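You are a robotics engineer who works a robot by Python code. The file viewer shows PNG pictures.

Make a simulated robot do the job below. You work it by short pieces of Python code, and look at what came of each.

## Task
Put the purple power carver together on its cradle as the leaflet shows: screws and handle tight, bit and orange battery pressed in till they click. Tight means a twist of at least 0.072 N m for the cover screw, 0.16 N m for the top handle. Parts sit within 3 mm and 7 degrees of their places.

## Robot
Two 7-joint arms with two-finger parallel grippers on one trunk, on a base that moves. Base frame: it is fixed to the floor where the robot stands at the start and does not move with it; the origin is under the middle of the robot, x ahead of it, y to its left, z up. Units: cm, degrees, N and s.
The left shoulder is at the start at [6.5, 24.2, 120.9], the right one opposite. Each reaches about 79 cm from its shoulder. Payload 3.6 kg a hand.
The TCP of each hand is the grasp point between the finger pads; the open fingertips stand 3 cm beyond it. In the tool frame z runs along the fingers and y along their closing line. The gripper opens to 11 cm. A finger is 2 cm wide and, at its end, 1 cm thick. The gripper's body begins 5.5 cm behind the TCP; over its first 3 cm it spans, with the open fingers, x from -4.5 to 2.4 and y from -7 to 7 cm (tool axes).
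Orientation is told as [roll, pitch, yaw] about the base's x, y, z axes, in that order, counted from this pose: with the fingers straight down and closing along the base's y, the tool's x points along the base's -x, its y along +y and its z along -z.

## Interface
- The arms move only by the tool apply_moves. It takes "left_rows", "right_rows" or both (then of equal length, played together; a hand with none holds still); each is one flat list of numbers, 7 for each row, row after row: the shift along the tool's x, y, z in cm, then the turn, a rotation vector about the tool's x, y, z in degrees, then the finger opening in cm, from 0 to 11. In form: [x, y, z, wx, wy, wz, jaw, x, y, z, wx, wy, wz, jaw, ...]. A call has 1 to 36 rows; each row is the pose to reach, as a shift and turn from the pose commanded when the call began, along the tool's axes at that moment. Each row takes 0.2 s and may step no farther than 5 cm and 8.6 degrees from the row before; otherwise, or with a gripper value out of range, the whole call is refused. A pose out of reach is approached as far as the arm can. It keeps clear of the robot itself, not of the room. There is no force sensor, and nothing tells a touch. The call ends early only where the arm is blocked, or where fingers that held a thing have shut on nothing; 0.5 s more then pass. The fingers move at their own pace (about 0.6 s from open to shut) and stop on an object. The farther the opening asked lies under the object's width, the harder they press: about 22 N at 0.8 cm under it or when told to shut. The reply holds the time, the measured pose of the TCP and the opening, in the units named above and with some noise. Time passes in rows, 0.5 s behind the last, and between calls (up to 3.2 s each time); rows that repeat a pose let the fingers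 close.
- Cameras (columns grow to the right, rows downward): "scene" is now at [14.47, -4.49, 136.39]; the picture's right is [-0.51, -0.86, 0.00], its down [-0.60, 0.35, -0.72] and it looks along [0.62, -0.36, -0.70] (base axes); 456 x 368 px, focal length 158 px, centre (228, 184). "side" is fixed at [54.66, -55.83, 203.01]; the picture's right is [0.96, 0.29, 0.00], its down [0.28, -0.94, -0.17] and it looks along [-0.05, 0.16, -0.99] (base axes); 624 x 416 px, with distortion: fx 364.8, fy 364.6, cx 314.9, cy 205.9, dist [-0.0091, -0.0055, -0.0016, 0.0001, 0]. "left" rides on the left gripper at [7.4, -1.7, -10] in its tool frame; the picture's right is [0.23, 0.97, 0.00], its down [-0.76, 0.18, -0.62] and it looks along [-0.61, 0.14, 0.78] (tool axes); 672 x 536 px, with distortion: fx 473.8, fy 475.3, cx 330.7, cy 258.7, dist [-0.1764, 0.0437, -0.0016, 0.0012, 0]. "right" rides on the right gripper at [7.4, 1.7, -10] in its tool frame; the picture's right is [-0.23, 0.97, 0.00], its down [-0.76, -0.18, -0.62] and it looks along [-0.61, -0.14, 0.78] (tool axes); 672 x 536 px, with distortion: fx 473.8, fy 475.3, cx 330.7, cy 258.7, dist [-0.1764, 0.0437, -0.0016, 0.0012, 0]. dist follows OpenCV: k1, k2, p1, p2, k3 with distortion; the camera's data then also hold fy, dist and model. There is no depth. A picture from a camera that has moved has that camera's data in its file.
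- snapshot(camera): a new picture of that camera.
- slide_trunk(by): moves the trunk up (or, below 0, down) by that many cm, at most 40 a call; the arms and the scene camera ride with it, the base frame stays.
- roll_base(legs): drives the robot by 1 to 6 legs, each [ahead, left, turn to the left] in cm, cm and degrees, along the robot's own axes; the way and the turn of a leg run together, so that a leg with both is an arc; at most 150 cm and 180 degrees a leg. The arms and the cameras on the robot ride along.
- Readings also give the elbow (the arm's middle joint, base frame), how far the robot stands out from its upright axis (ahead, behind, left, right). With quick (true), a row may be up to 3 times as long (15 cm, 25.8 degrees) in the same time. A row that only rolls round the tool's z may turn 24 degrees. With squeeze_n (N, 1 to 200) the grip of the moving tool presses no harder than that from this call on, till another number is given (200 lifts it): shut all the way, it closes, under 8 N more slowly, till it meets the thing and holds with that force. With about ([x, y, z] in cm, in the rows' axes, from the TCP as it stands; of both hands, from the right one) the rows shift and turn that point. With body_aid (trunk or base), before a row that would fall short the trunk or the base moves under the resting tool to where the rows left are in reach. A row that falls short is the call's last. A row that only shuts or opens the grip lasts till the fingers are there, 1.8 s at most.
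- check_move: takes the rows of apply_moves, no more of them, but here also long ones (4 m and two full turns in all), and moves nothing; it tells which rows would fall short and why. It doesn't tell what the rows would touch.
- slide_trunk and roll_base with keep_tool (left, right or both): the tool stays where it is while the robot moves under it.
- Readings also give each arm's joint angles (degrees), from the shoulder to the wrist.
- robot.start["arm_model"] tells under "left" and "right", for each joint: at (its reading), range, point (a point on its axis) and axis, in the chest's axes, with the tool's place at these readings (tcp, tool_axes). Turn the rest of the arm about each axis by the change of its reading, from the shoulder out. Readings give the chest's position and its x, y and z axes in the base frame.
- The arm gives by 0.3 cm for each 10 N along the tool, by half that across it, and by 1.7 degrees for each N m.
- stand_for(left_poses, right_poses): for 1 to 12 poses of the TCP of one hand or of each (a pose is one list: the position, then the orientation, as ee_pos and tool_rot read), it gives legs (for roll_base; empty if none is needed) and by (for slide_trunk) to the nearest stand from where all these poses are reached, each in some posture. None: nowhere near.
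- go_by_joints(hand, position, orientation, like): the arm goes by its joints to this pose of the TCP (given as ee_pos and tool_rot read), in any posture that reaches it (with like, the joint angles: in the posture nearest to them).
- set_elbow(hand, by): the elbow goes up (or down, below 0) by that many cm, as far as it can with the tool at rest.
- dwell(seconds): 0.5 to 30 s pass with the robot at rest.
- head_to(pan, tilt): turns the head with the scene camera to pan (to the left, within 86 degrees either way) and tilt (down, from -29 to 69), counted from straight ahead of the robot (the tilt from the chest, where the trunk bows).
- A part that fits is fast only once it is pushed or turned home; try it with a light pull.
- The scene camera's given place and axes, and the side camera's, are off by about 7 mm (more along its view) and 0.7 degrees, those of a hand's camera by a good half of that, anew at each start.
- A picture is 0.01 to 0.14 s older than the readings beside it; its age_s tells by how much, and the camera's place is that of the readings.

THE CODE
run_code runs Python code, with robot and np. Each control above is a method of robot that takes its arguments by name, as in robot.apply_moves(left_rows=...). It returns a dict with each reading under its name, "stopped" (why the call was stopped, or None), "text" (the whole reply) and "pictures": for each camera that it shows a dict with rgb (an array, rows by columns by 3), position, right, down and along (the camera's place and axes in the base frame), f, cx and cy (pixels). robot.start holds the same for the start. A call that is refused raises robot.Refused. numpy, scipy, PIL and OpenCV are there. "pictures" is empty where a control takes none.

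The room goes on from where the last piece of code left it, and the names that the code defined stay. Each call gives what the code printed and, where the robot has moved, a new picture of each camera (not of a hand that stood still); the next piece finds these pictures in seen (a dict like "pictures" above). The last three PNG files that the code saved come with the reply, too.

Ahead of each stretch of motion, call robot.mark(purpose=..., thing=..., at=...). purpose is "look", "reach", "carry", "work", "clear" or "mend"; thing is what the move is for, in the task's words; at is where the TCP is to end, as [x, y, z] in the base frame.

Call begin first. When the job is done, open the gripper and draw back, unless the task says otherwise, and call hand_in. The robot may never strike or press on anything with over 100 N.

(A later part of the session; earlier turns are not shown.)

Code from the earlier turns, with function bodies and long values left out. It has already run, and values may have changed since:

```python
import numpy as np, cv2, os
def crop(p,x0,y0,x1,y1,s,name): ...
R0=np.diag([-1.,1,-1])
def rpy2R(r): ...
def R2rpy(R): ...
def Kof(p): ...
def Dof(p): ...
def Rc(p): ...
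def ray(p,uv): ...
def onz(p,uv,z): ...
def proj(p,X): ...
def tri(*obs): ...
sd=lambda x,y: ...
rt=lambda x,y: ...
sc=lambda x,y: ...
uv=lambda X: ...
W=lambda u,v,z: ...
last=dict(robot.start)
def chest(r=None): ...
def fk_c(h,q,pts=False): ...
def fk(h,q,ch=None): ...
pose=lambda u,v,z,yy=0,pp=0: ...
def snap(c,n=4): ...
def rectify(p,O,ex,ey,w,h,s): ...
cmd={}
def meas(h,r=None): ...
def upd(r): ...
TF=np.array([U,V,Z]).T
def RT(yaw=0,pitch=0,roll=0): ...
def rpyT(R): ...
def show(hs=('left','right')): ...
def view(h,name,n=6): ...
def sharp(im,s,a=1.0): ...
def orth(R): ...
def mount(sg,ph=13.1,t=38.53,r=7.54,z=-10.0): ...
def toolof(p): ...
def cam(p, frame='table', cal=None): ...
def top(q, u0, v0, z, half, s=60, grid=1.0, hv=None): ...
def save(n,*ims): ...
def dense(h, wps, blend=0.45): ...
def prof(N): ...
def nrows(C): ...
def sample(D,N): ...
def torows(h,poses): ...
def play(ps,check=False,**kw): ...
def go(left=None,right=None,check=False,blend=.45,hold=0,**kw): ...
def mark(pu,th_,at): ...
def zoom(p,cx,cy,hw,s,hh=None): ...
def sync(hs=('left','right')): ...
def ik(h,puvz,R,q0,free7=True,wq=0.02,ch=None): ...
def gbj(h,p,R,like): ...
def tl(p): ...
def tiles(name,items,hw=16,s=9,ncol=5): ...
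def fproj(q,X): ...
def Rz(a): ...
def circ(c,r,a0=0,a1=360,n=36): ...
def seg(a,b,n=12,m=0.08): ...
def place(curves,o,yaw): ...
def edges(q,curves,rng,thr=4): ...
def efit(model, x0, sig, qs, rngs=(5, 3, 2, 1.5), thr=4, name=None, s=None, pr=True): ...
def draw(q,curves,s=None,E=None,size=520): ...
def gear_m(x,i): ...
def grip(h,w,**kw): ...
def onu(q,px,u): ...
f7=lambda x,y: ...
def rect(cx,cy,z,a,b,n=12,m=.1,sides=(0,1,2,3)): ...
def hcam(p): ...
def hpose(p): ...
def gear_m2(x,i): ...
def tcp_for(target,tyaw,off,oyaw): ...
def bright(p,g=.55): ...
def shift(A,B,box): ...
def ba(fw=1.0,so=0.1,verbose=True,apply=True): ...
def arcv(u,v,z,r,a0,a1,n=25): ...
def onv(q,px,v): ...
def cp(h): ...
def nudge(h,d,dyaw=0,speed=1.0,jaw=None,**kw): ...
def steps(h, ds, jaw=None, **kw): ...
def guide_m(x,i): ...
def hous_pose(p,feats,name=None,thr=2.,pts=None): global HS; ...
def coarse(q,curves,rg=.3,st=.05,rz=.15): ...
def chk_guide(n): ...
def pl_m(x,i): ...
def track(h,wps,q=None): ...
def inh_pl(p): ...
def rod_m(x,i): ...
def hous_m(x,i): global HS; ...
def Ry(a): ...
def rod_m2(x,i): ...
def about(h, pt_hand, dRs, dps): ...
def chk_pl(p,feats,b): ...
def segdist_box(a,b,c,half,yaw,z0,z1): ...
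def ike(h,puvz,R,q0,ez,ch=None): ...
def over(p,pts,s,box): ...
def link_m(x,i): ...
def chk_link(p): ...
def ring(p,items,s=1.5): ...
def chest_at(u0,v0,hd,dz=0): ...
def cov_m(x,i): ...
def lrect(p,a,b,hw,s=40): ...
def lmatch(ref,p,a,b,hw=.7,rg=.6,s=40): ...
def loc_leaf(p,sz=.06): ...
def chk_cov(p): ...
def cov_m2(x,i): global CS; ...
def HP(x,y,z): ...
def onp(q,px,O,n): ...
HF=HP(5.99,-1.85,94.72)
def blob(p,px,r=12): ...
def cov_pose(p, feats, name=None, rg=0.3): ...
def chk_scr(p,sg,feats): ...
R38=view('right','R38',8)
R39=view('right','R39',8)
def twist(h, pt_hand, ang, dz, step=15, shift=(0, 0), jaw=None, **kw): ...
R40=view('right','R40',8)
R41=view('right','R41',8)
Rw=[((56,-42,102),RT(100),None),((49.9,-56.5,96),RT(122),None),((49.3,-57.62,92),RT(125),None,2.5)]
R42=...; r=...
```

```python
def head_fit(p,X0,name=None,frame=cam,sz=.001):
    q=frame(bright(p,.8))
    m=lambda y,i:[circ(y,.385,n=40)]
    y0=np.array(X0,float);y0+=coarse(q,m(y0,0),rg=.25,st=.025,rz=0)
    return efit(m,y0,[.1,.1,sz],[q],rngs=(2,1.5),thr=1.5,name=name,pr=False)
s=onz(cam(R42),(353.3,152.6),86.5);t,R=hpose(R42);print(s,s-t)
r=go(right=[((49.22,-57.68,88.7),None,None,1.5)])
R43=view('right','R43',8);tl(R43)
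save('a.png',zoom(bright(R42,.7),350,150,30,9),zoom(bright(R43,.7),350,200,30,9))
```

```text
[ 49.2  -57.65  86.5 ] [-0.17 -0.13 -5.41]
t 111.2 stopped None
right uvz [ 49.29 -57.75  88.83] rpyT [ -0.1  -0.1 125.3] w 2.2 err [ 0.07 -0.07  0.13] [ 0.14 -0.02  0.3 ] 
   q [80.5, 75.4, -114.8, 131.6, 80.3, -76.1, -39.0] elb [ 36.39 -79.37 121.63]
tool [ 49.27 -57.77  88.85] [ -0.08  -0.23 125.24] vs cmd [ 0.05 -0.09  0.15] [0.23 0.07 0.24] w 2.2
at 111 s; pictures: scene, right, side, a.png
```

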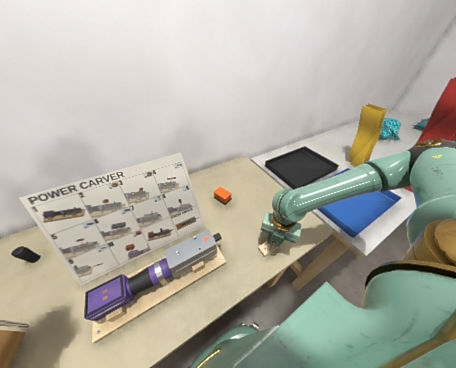

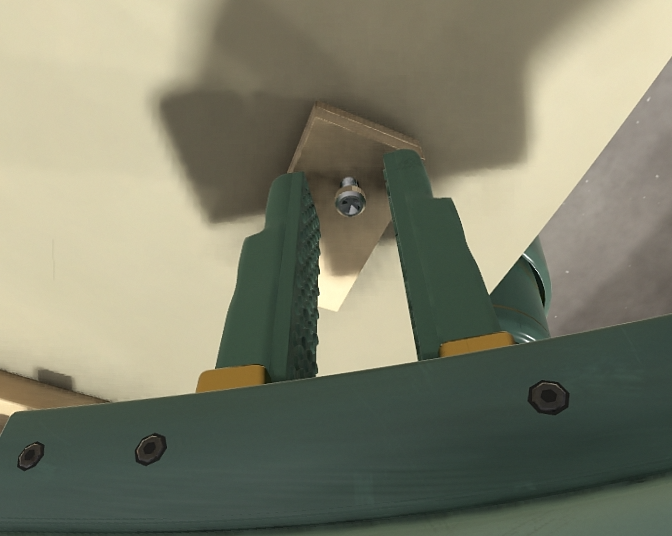

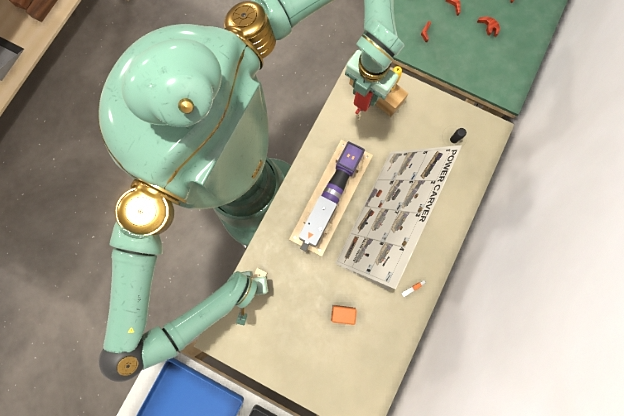

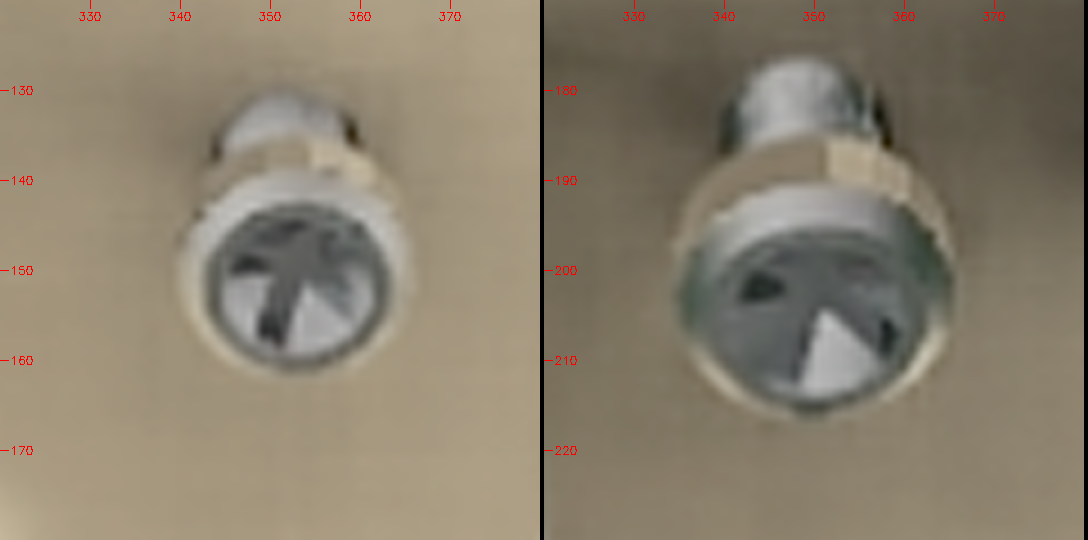

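```python
r=grip('right',0.)
if .7<last['right_width']<1.1:
    mark('carry','screw',(56.47,-33.26,98.3))
    ST=np.array([.15,0.,-4.27]);p,y=tcp_for(HF+[0,0,.6],225,ST,0)
    Rw=[(cp('right')+[0,0,4],None,None,1.8),((51,-52,100),RT(150),None),((p[0]-.2,p[1]-.7,102.5),RT(222),None),(p,RT(225),None,1.6)]
    r=go(right=Rw,check=True)
    if 'every row' in r['text']:
        r=go(right=Rw);R44=view('right','R44',8);tl(R44);e=chk_scr(R44,-1,'hF sFr sBn nose')
        save('a.png',zoom(bright(R44,.7),348,185,40,9))
```

```text
t 111.7 stopped None
right uvz [ 49.34 -57.74  88.81] rpyT [ -0.1  -0.1 125.3] w 0.81 err [ 0.12 -0.06  0.11] [ 0.14 -0.02  0.3 ] 
   q [80.5, 75.3, -114.8, 131.5, 80.4, -76.0, -39.0] elb [ 36.39 -79.37 121.63]
18 rows: every row is in reach
t 115.8 stopped None
right uvz [ 56.57 -33.19  99.76] rpyT [   0.1   -0.2 -134.7] w 0.81 err [-0.   -0.03  0.17] [-0.21  0.07  0.3 ] 
   q [91.0, 27.5, -98.2, 119.0, 112.5, -99.9, -101.4] elb [ 54.85 -61.97 122.95]
tool [ 56.54 -33.26  99.77] [   0.03   -0.25 -134.79] vs cmd [-0.04 -0.1   0.18] [-0.19  0.16  0.21] w 0.81
fit [58.276, -33.396, 94.803, -90.354] 
  +- [0.005, 0.008, 0.015, 0.061] med px 0.12 n 104
tip - hole [-0.01  0.    0.7 ]
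at 116 s; pictures: scene, right, side, b.png, a.png
```

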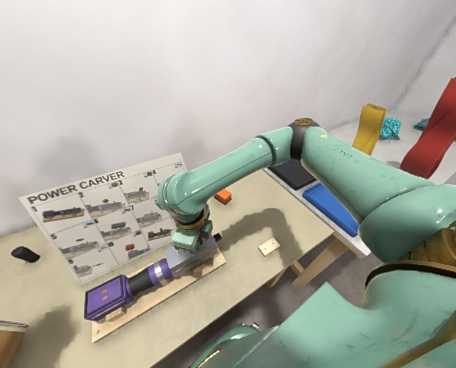

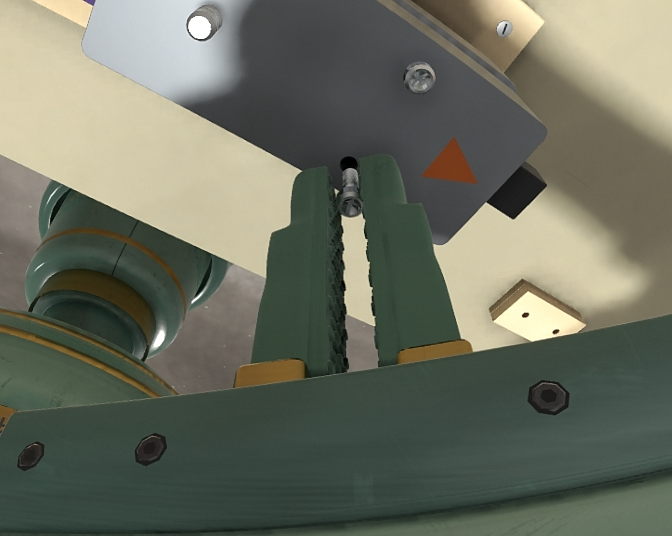

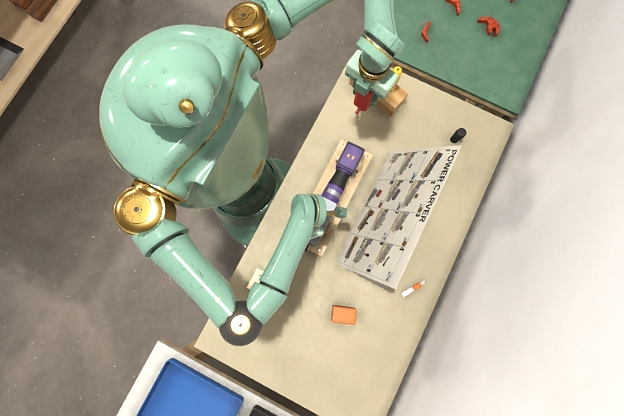

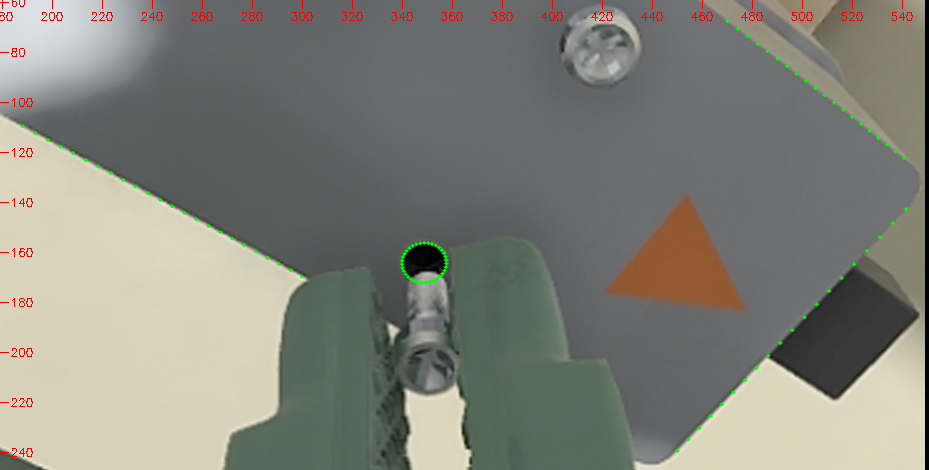

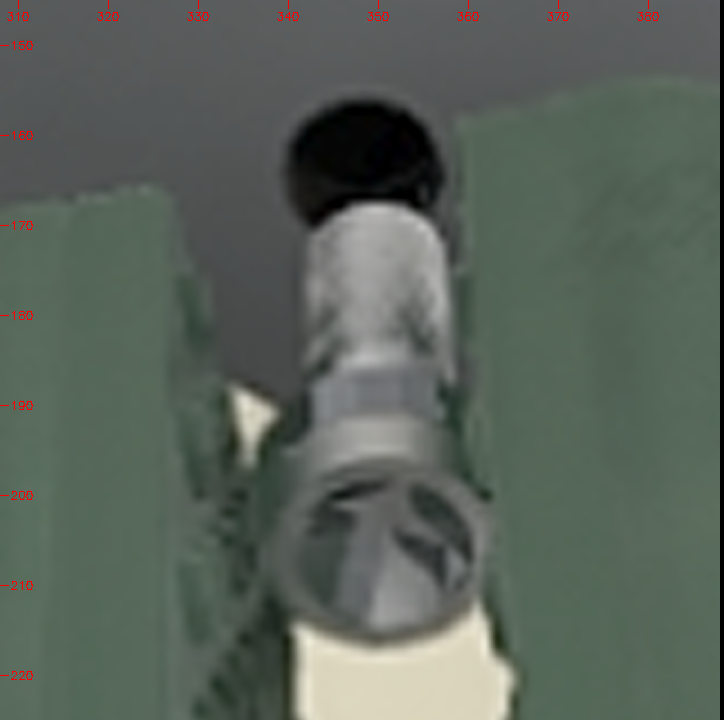

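```python
ST=np.array([.15,.04,-4.27])
r=steps('right',[(-.02,.02,-.5)])
R45=view('right','R45',8);e=chk_scr(R45,-1,'sFr sBn nose')
if np.hypot(*e[:2])<.12:
    r=steps('right',[(-e[0]*.8,-e[1]*.8,-.05),(-e[0]*.8,-e[1]*.8,-.4),(-e[0]*.8,-e[1]*.8,-e[2]-.65)])
    R46=view('right','R46',8);tl(R46);e=chk_scr(R46,-1,'sFr sBn nose')
    save('a.png',zoom(bright(R45,.7),348,185,40,8),zoom(bright(R46,.7),348,185,40,8))
```

```text
t 116.5 stopped None
right uvz [ 56.5  -33.04  99.27] rpyT [   0.1   -0.1 -134.7] w 0.81 err [-0.05  0.1   0.18] [-0.14 -0.    0.3 ] 
   q [90.2, 27.2, -98.5, 118.6, 111.5, -99.7, -101.4] elb [ 55.07 -61.79 122.14]
fit [58.323, -33.302, 94.721, -90.23] 
  +- [0.009, 0.021, 0.029, 0.098] med px 0.1 n 67
tip - hole [0.06 0.09 0.18]
t 117.6 stopped None
right uvz [ 56.43 -33.19  98.35] rpyT [   0.1   -0.2 -134.7] w 0.81 err [-0.07  0.03  0.09] [-0.21  0.07  0.3 ] 
   q [89.1, 27.4, -98.8, 118.4, 110.0, -99.2, -101.8] elb [ 55.06 -61.84 121.63]
tool [ 56.58 -33.13  98.39] [  -0.06   -0.21 -134.9 ] vs cmd [0.08 0.08 0.12] [-0.11  0.19  0.1 ] w 0.81
fit [58.307, -33.27, 94.756, -90.306] 
  +- [0.008, 0.021, 0.027, 0.097] med px 0.07 n 67
tip - hole [ 0.03 -0.01 -0.64]
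at 118 s; pictures: scene, right, side, b.png, a.png
```

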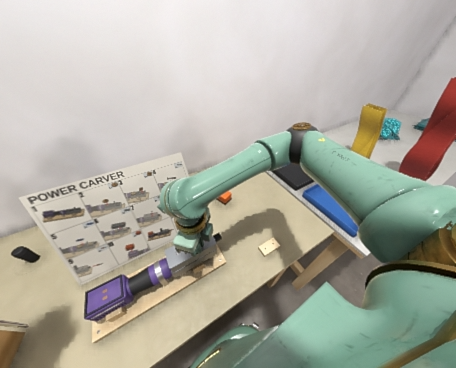

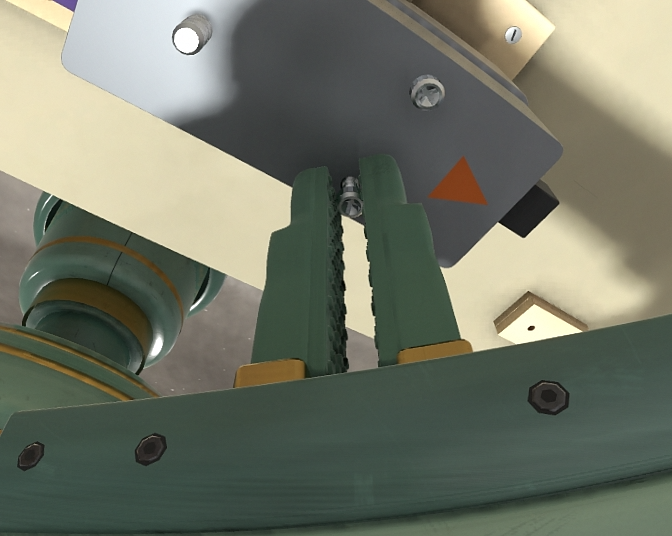

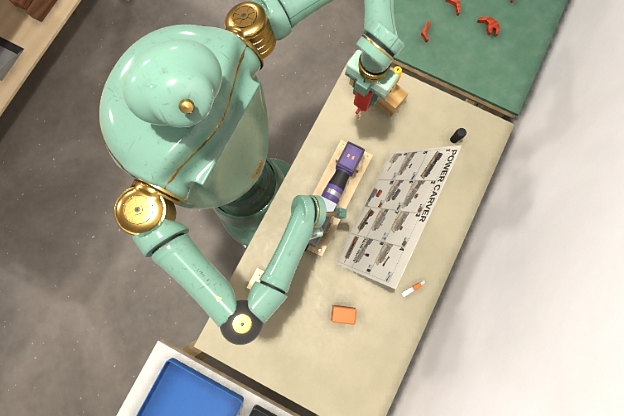

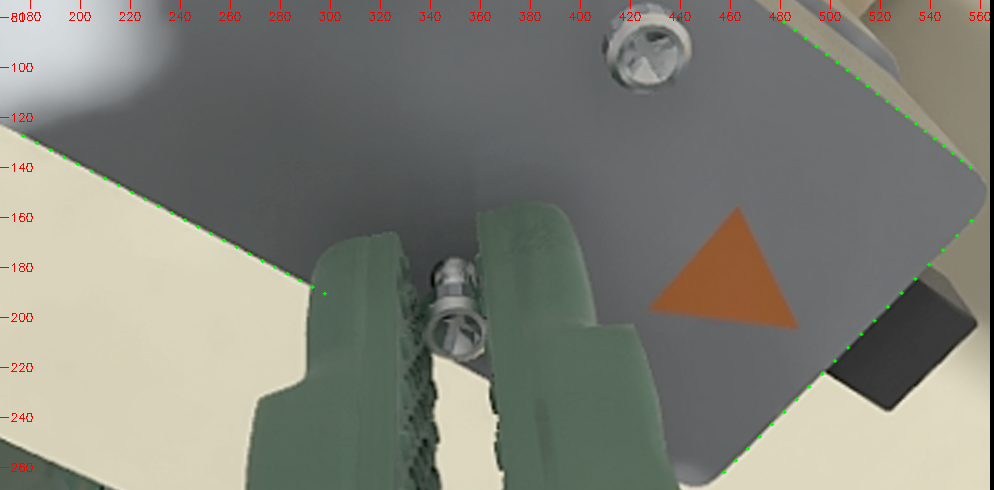

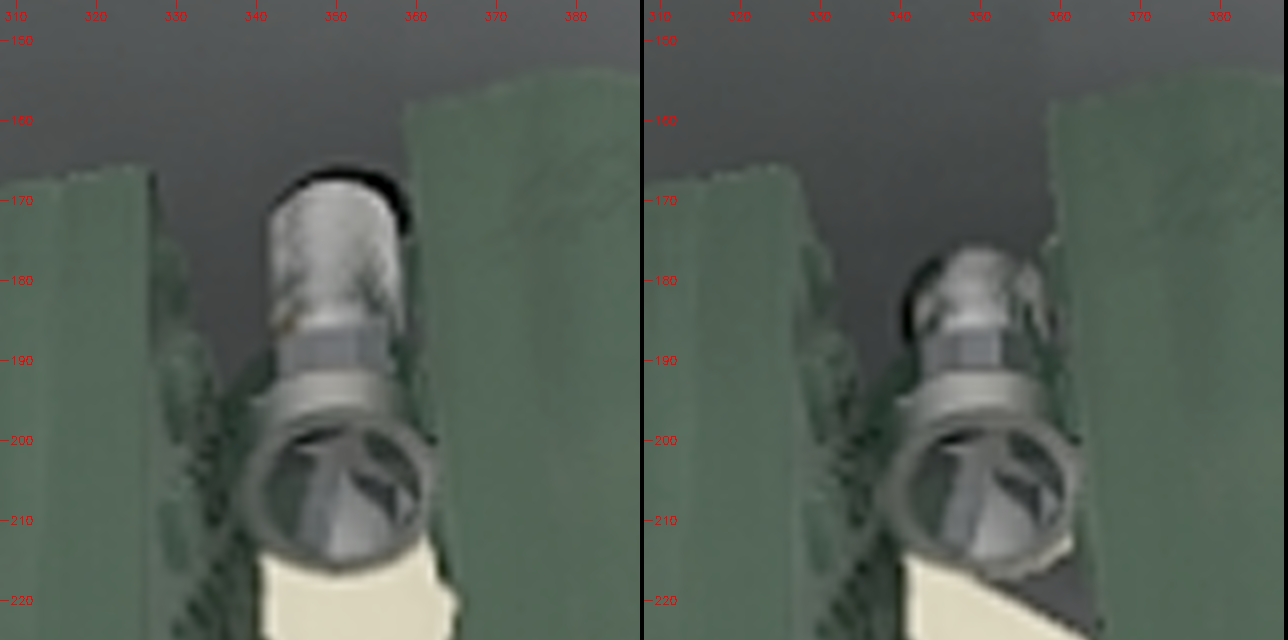

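```python
mark('work','screw',(56.47,-33.26,98))
r=twist('right',(.15,.02,-3),150,-.33)
R47=view('right','R47',8);tl(R47);e=chk_scr(R47,-1,'sFn sBn nose')
mark('clear','screw',(56.1,-42,101))
r=steps('right',[(0,0,.05,0,2.2),(0,0,.3),(0,0,1.5)])
Rw=[((56.4,-35,102),RT(75,-3),6.,3.),((56.1,-42,101),RT(75,-20),6.,3.)]
r=go(right=Rw,check=True)
if 'every row' in r['text']:
    r=go(right=Rw);R48=view('right','R48',10);tl(R48)
    save('a.png',zoom(bright(R47,.7),348,190,30,8),zoom(bright(R48,.7),355,255,70,7,35))
```

```text
t 120.1 stopped None
right uvz [ 56.34 -33.42  98.05] rpyT [-0.4 -0.1 75.3] w 0.82 err [-0.05  0.07  0.12] [-0.01 -0.41  0.3 ] 
   q [103.1, 23.9, -114.6, 119.1, 108.1, -80.3, 43.1] elb [ 55.93 -60.18 128.46]
tool [ 56.33 -33.42  97.97] [-0.45 -0.   75.25] vs cmd [-0.06  0.07  0.04] [-0.11 -0.44  0.25] w 0.82
fit [58.24, -33.242, 94.725, -90.525] 
  +- [0.008, 0.006, 0.015, 0.115] med px 0.16 n 63
tip - hole [-0.03 -0.05 -1.02]
t 121.4 stopped None
right uvz [ 56.31 -33.65  99.35] rpyT [-0.4 -0.1 75.3] w 2.16 err [-0.08 -0.16 -0.08] [-0.01 -0.41  0.3 ] 
   q [105.1, 24.8, -113.9, 120.1, 110.7, -81.2, 42.7] elb [ 55.61 -60.62 129.2 ]
5 rows: every row is in reach
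t 122.7 stopped None
right uvz [ 56.08 -41.92 101.3 ] rpyT [ -0.3 -20.2  75.5] w 5.97 err [-0.02  0.08  0.3 ] [ 0.12 -0.32  0.4 ] 
   q [99.6, 58.1, -108.9, 134.2, 98.0, -67.2, 21.0] elb [ 45.4  -75.17 125.63]
tool [ 56.   -42.06 101.16] [ -0.41 -20.26  75.33] vs cmd [-0.1  -0.06  0.16] [ 0.15 -0.44  0.19] w 5.97
at 123 s; pictures: scene, right, side, b.png, a.png
```

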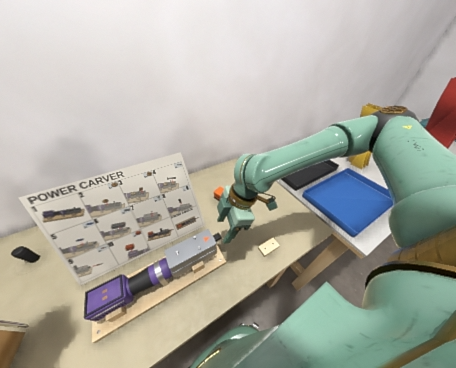

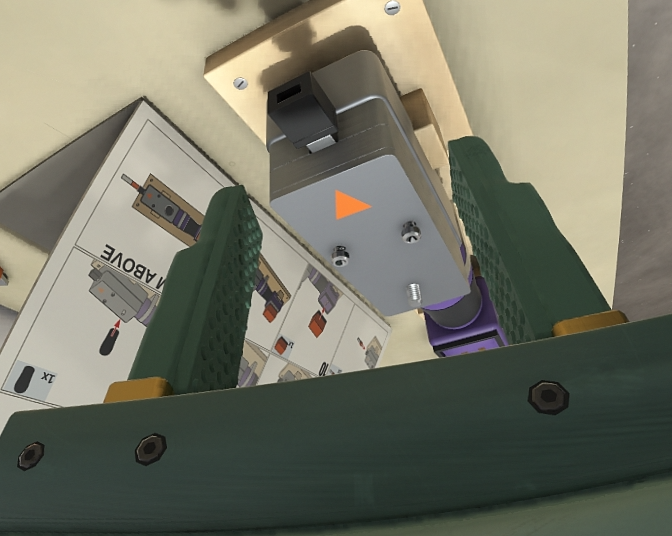

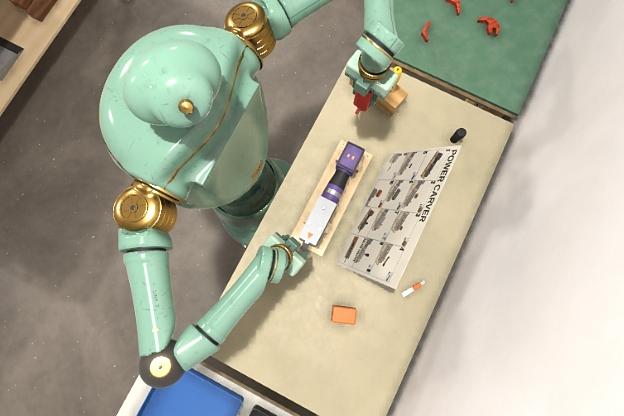

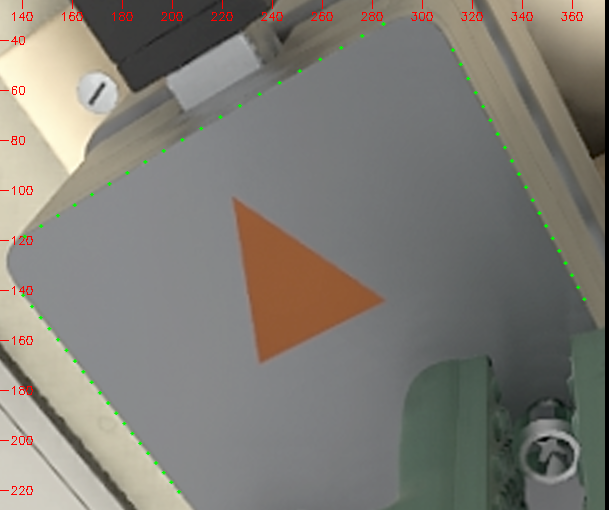

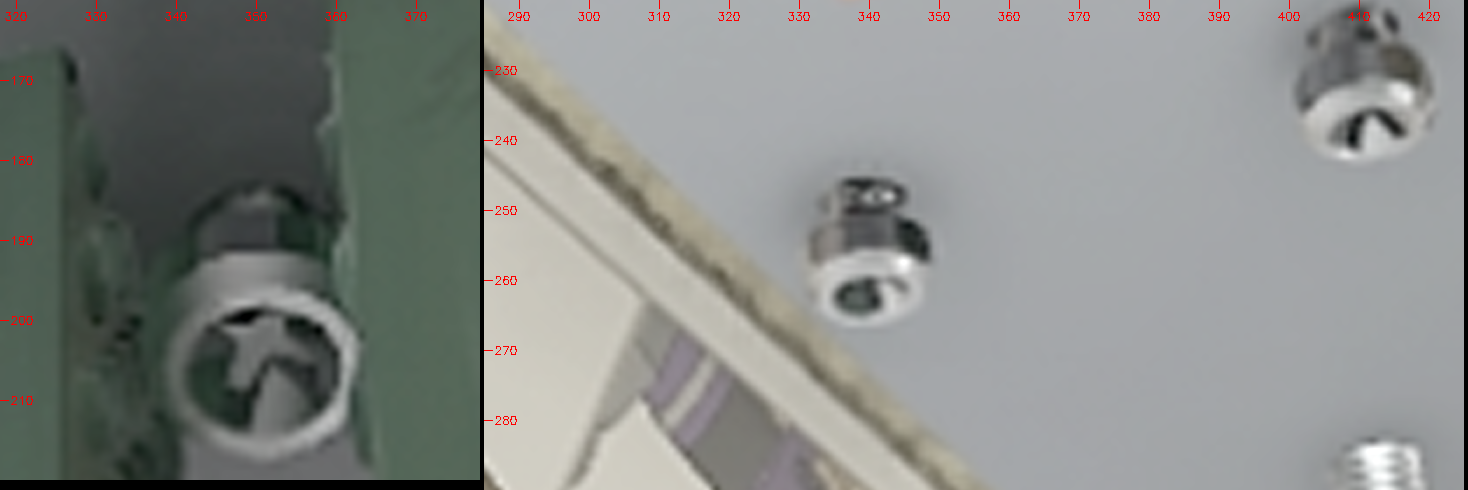

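```python
mark('carry','power driver',(60.17,-33.27,114))
Lw=[((60,-30,118.5),None,None),((60.25,-33.27,117.5),None,None,3.),((60.25,-33.27,115.6),None,None,1.5)]
r=go(left=Lw,check=True)
if 'every row' in r['text']:
    r=go(left=Lw);L28=view('left','L28',10);R49=view('right','R49',10);tl(L28);tl(R49)
    save('a.png',zoom(bright(L28,.7),320,65,45,8),zoom(bright(R49,.7),350,285,50,7))
```

```text
11 rows: every row is in reach
t 125.4 stopped None
left uvz [ 59.87 -33.22 115.67] rpyT [ -0.1   0.1 -97.8] w 4.18 err [-0.38  0.05  0.07] [0.11 0.09 0.2 ] 
   q [100.3, -1.3, -78.2, 87.4, -130.8, 127.3, 125.7] elb [ 56.68  -5.44 128.79]
tool [ 59.96 -33.19 115.64] [ -0.1   -0.05 -97.87] vs cmd [-0.29  0.08  0.04] [-0.04  0.11  0.13] w 4.18
tool [ 55.92 -42.14 101.11] [ -0.29 -20.19  75.34] vs cmd [-0.18 -0.14  0.11] [ 0.11 -0.31  0.24] w 5.97
at 125 s; pictures: scene, left, side, a.png
```

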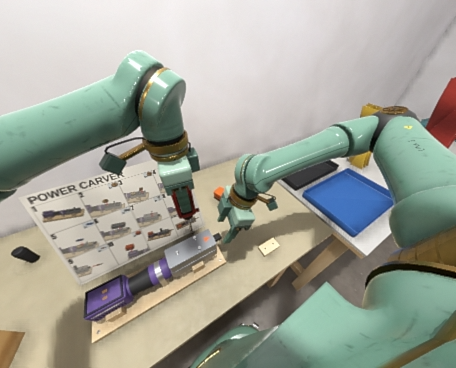

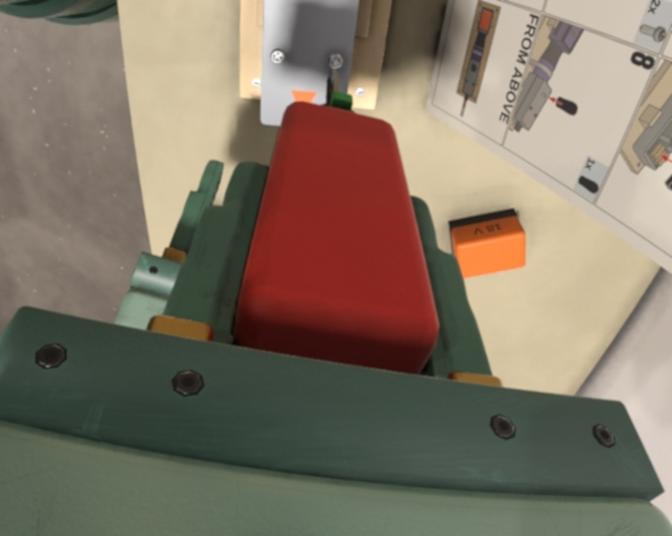

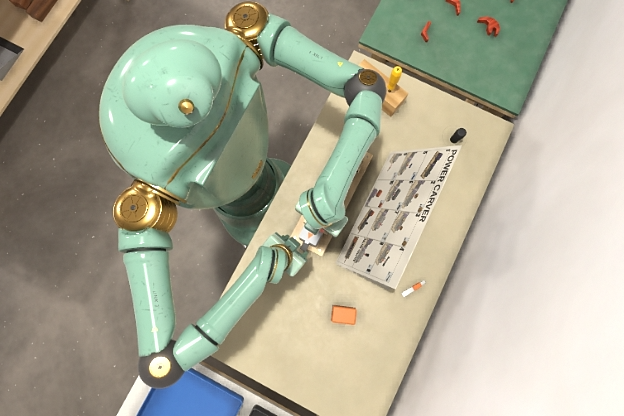

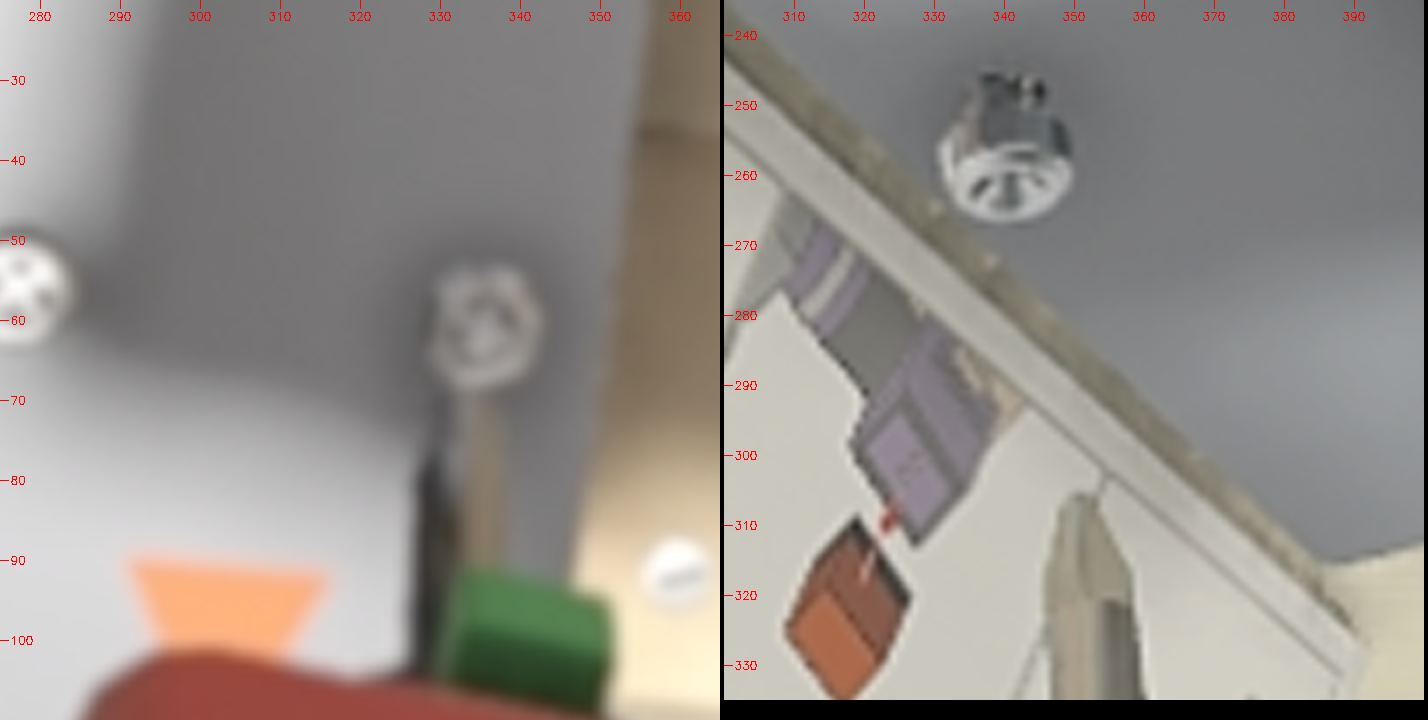

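```python
qr,ql=cam(R49),cam(L28)
sB,e1=tri((qr,(340.2,261.7)),(ql,(335.7,61.7)));tp,e2=tri((qr,(351,306.3)),(ql,(332.7,70)));sF,e3=tri((qr,(411.6,237.9)),(ql,(277,57)))
print(sB,e1,tp,e2,sF,e3,'d',sB-tp)
t,R=hpose(L28);print('tip in hand',R.T@(tp-t))
print(onv(qr,(340.2,261.7),-33.3),onv(qr,(411.6,237.9),-33.3))
d=sB-tp
r=steps('left',[(d[0]*.7,d[1]*.7,(d[2]+.3)*.55),(d[0]*.7,d[1]*.7,d[2]+.3)])
L29=view('left','L29',10);R50=view('right','R50',10);tl(L29)
save('a.png',zoom(bright(L29,.6),333,72,25,14),zoom(bright(R50,.7),343,268,25,14))
```

```text
[ 60.15 -33.26  95.46] [0.06 0.06] [ 59.94 -33.09  97.88] [0.08 0.08] [ 56.43 -33.29  95.48] [0.05 0.05] d [ 0.21 -0.17 -2.42]
tip in hand [ -0.11  -0.01 -17.76]
[ 60.07 -33.3   95.5 ] [ 56.38 -33.3   95.49]
t 126.3 stopped None
left uvz [ 60.03 -33.36 113.46] rpyT [ -0.1   0.  -97.8] w 4.18 err [-0.37  0.03 -0.02] [0.01 0.1  0.2 ] 
   q [97.7, -1.3, -79.4, 88.0, -132.0, 125.3, 126.9] elb [ 56.69  -5.09 126.98]
tool [ 60.11 -33.51 113.54] [ -0.13  -0.06 -97.83] vs cmd [-0.28 -0.12  0.06] [-0.04  0.14  0.17] w 4.18
at 126 s; pictures: scene, left, side, a.png
```

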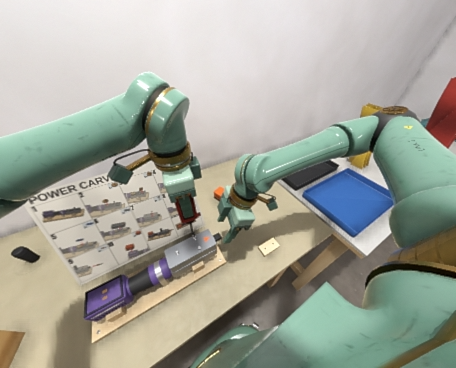

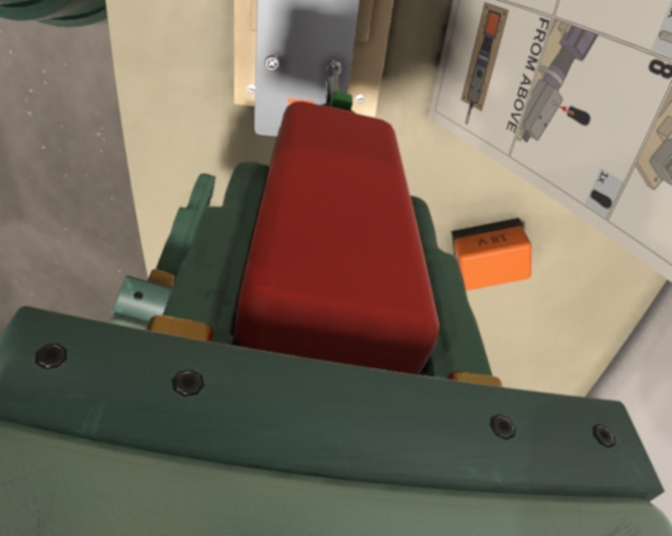

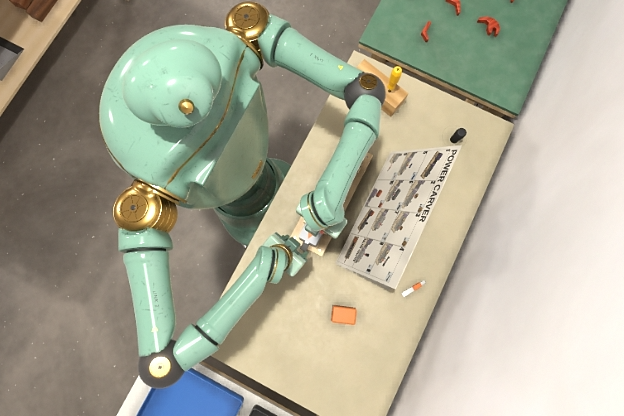

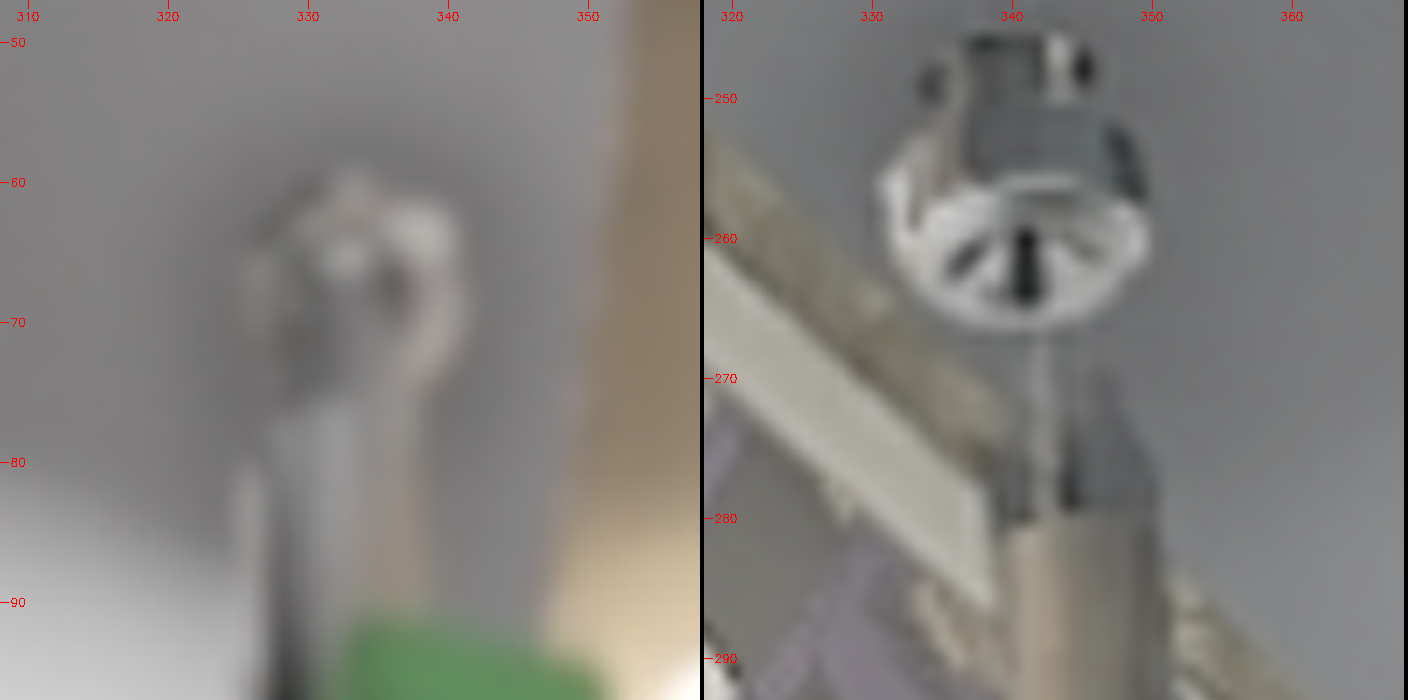

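```python
mark('work','cover screw',(60.17,-33.3,112.6))
r=steps('left',[(.07,0,-.15),(.07,0,-.5),(.07,0,-.85)])
L30=view('left','L30',10);R51=view('right','R51',10);tl(L30)
save('a.png',zoom(bright(L30,.6),333,72,25,14),zoom(bright(R51,.7),343,262,25,14))
```

```text
t 127.2 stopped None
left uvz [ 60.22 -33.45 113.13] rpyT [ -0.1   0.  -97.7] w 4.18 err [-0.25 -0.06  0.5 ] [0.01 0.1  0.3 ] 
   q [97.2, -1.3, -79.7, 87.8, -132.2, 124.8, 127.0] elb [ 56.73  -5.28 126.75]
tool [ 60.21 -33.54 112.75] [ -0.13  -0.24 -97.86] vs cmd [-0.26 -0.15  0.12] [-0.22  0.16  0.14] w 4.18
at 136 s; pictures: scene, left, side, a.png
```

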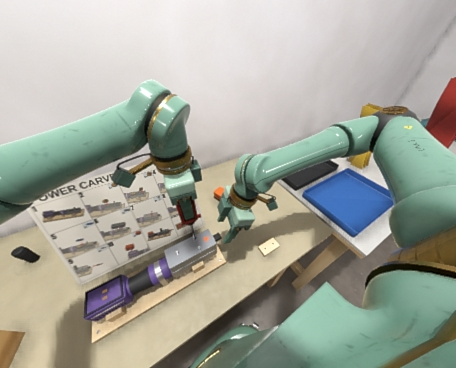

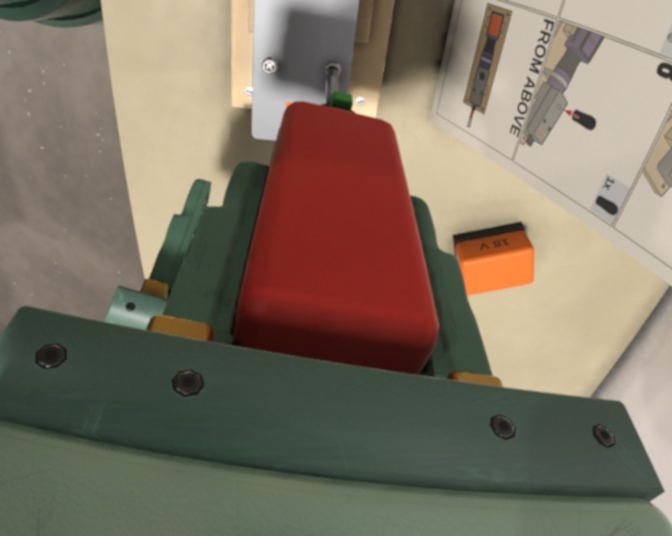

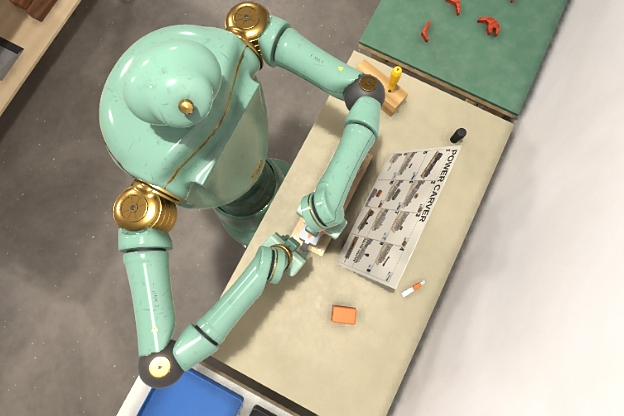

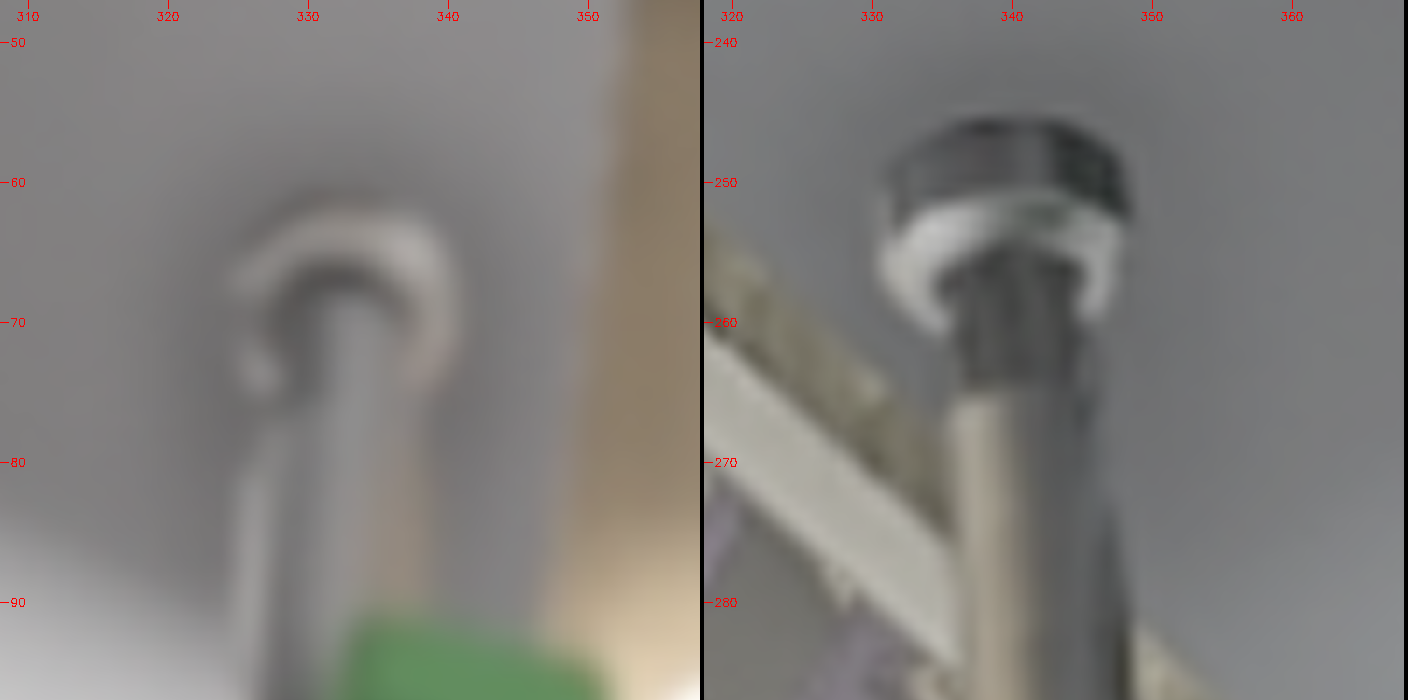

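```python
r=steps('left',[(0,0,-.25),(0,0,-.45)]+[(0,0,-.5)]*8)
ims=[]
for i in range(3):
    p=robot.snapshot(camera='right')['pictures']['right'];ims.append(zoom(bright(p,.7),343,262,20,11,30))
save('a.png',*ims)
```

```text
t 137.8 stopped None
left uvz [ 60.2  -33.45 112.5 ] rpyT [  0.1  -0.3 -96.6] w 4.18 err [-0.27 -0.06  0.37] [-0.31 -0.06  1.4 ] 
   q [96.5, -1.2, -79.7, 88.2, -132.8, 124.6, 128.6] elb [ 56.74  -4.88 126.54]
at 138 s; pictures: scene, side, a.png
```

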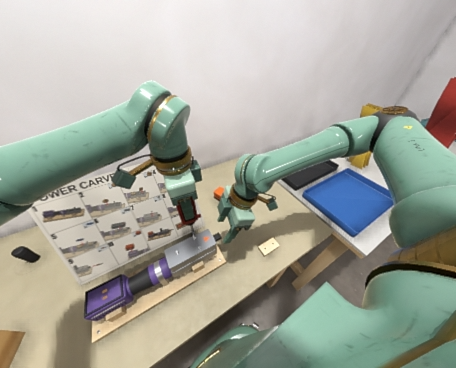

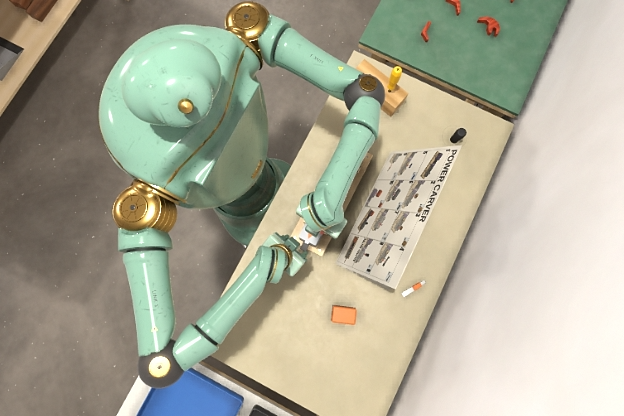

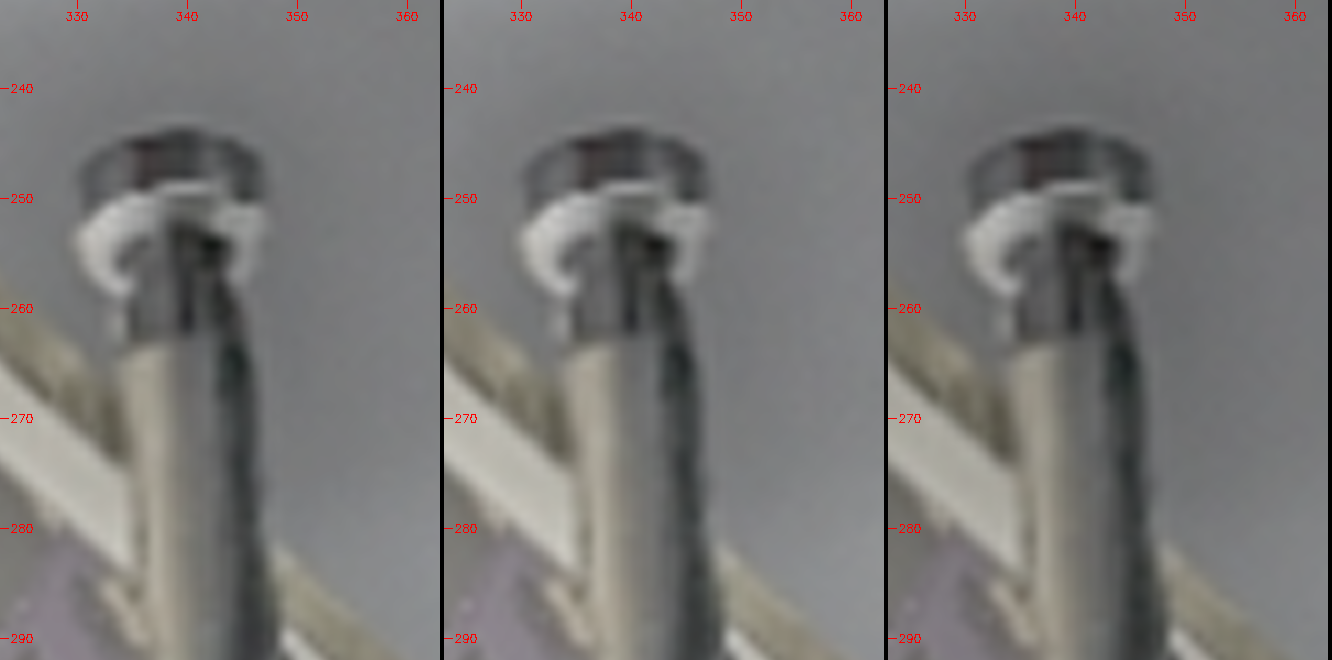

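```python
mark('work','cover screw',(56.45,-33.3,112.6))
r=steps('left',[(0,0,.9),(-.3,0,2.1),(-1.9,0,2.5),(-3.4,-.02,2.2),(-3.7,-.03,1.7),(-3.7,-.03,1.35)])
L31=view('left','L31',8);R52=view('right','R52',8);tl(L31)
save('a.png',zoom(bright(L31,.6),333,72,25,12),zoom(bright(R52,.7),412,245,25,12),zoom(bright(R52,.7),340,252,15,12))
```

```text
t 139.3 stopped None
left uvz [ 56.45 -33.42 113.55] rpyT [  0.    0.  -97.9] w 4.18 err [-0.32  0.    0.07] [0.  0.  0.1] 
   q [95.8, -1.2, -77.4, 95.7, -134.2, 128.4, 132.5] elb [ 56.54  -5.2  126.13]
tool [ 56.54 -33.42 113.63] [ -0.2   -0.09 -97.86] vs cmd [-0.23 -0.    0.15] [-0.06  0.21  0.14] w 4.18
at 139 s; pictures: scene, left, side, a.png
```

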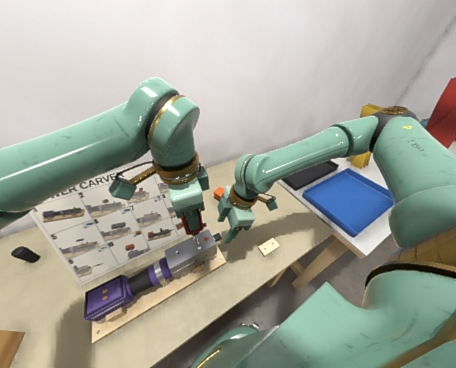

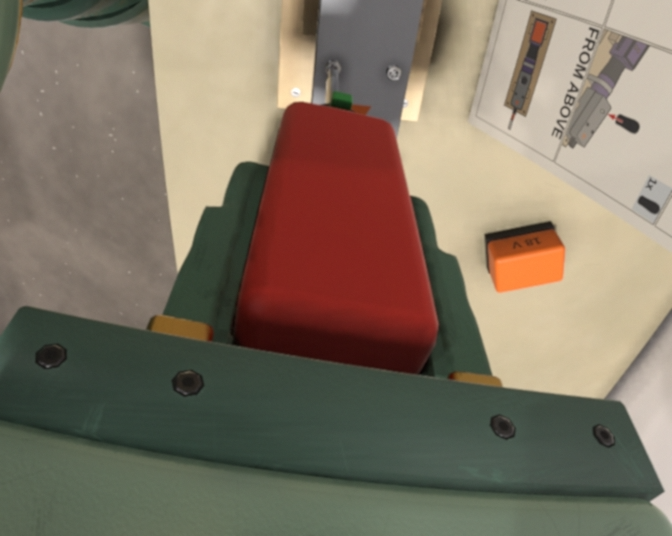

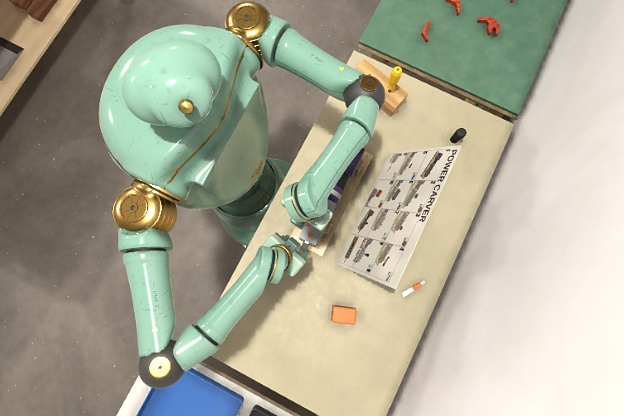

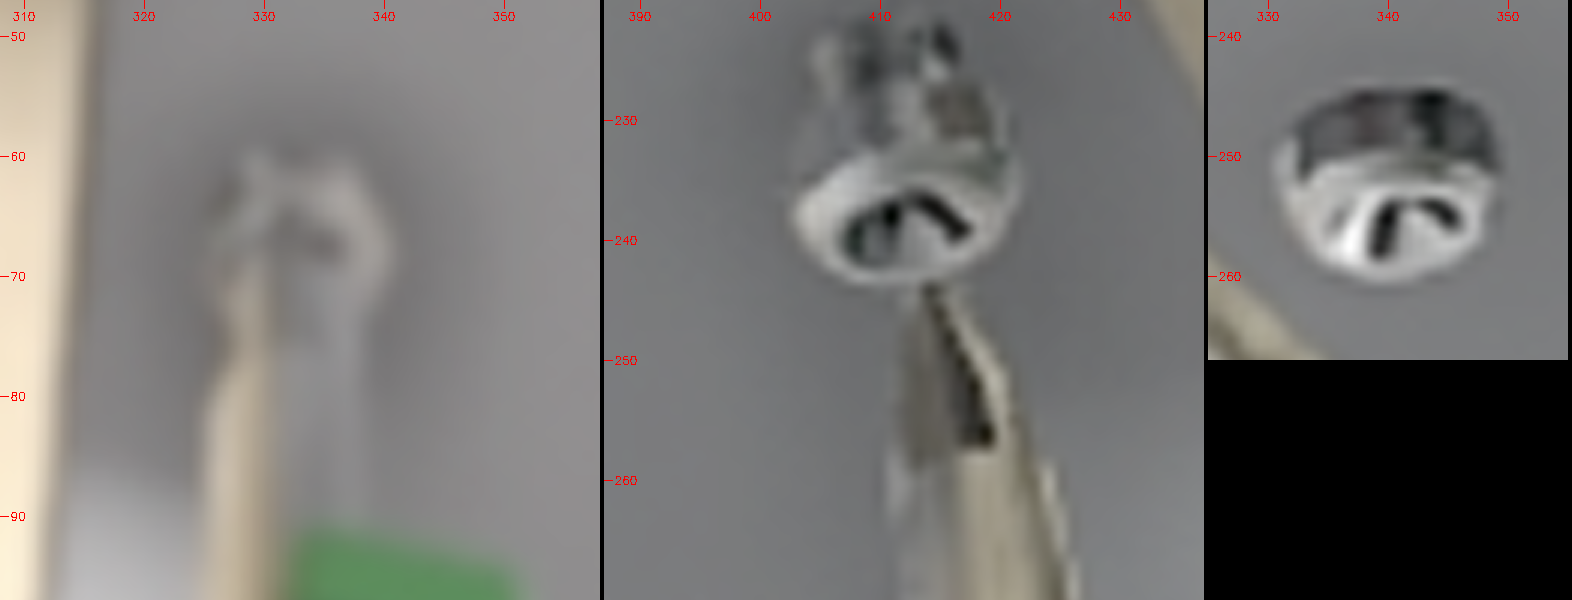

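```python
r=steps('left',[(0,0,-.2),(0,0,-.55),(0,0,-.85)]+[(0,0,-.85-.5*k/8) for k in range(1,9)]+[(0,0,-1.35)]*6)
ims=[]
for i in range(2):
    p=robot.snapshot(camera='right')['pictures']['right'];ims.append(zoom(bright(p,.7),411,238,20,11,30))
save('a.png',*ims)
```

```text
t 142.8 stopped None
left uvz [ 56.41 -33.33 112.67] rpyT [ -0.   -0.2 -97.8] w 4.18 err [-0.36  0.09  0.54] [-0.2   0.03  0.2 ] 
   q [94.6, -1.0, -77.9, 96.0, -134.8, 127.4, 133.0] elb [ 56.61  -4.86 125.34]
at 144 s; pictures: scene, left, side, a.png
```

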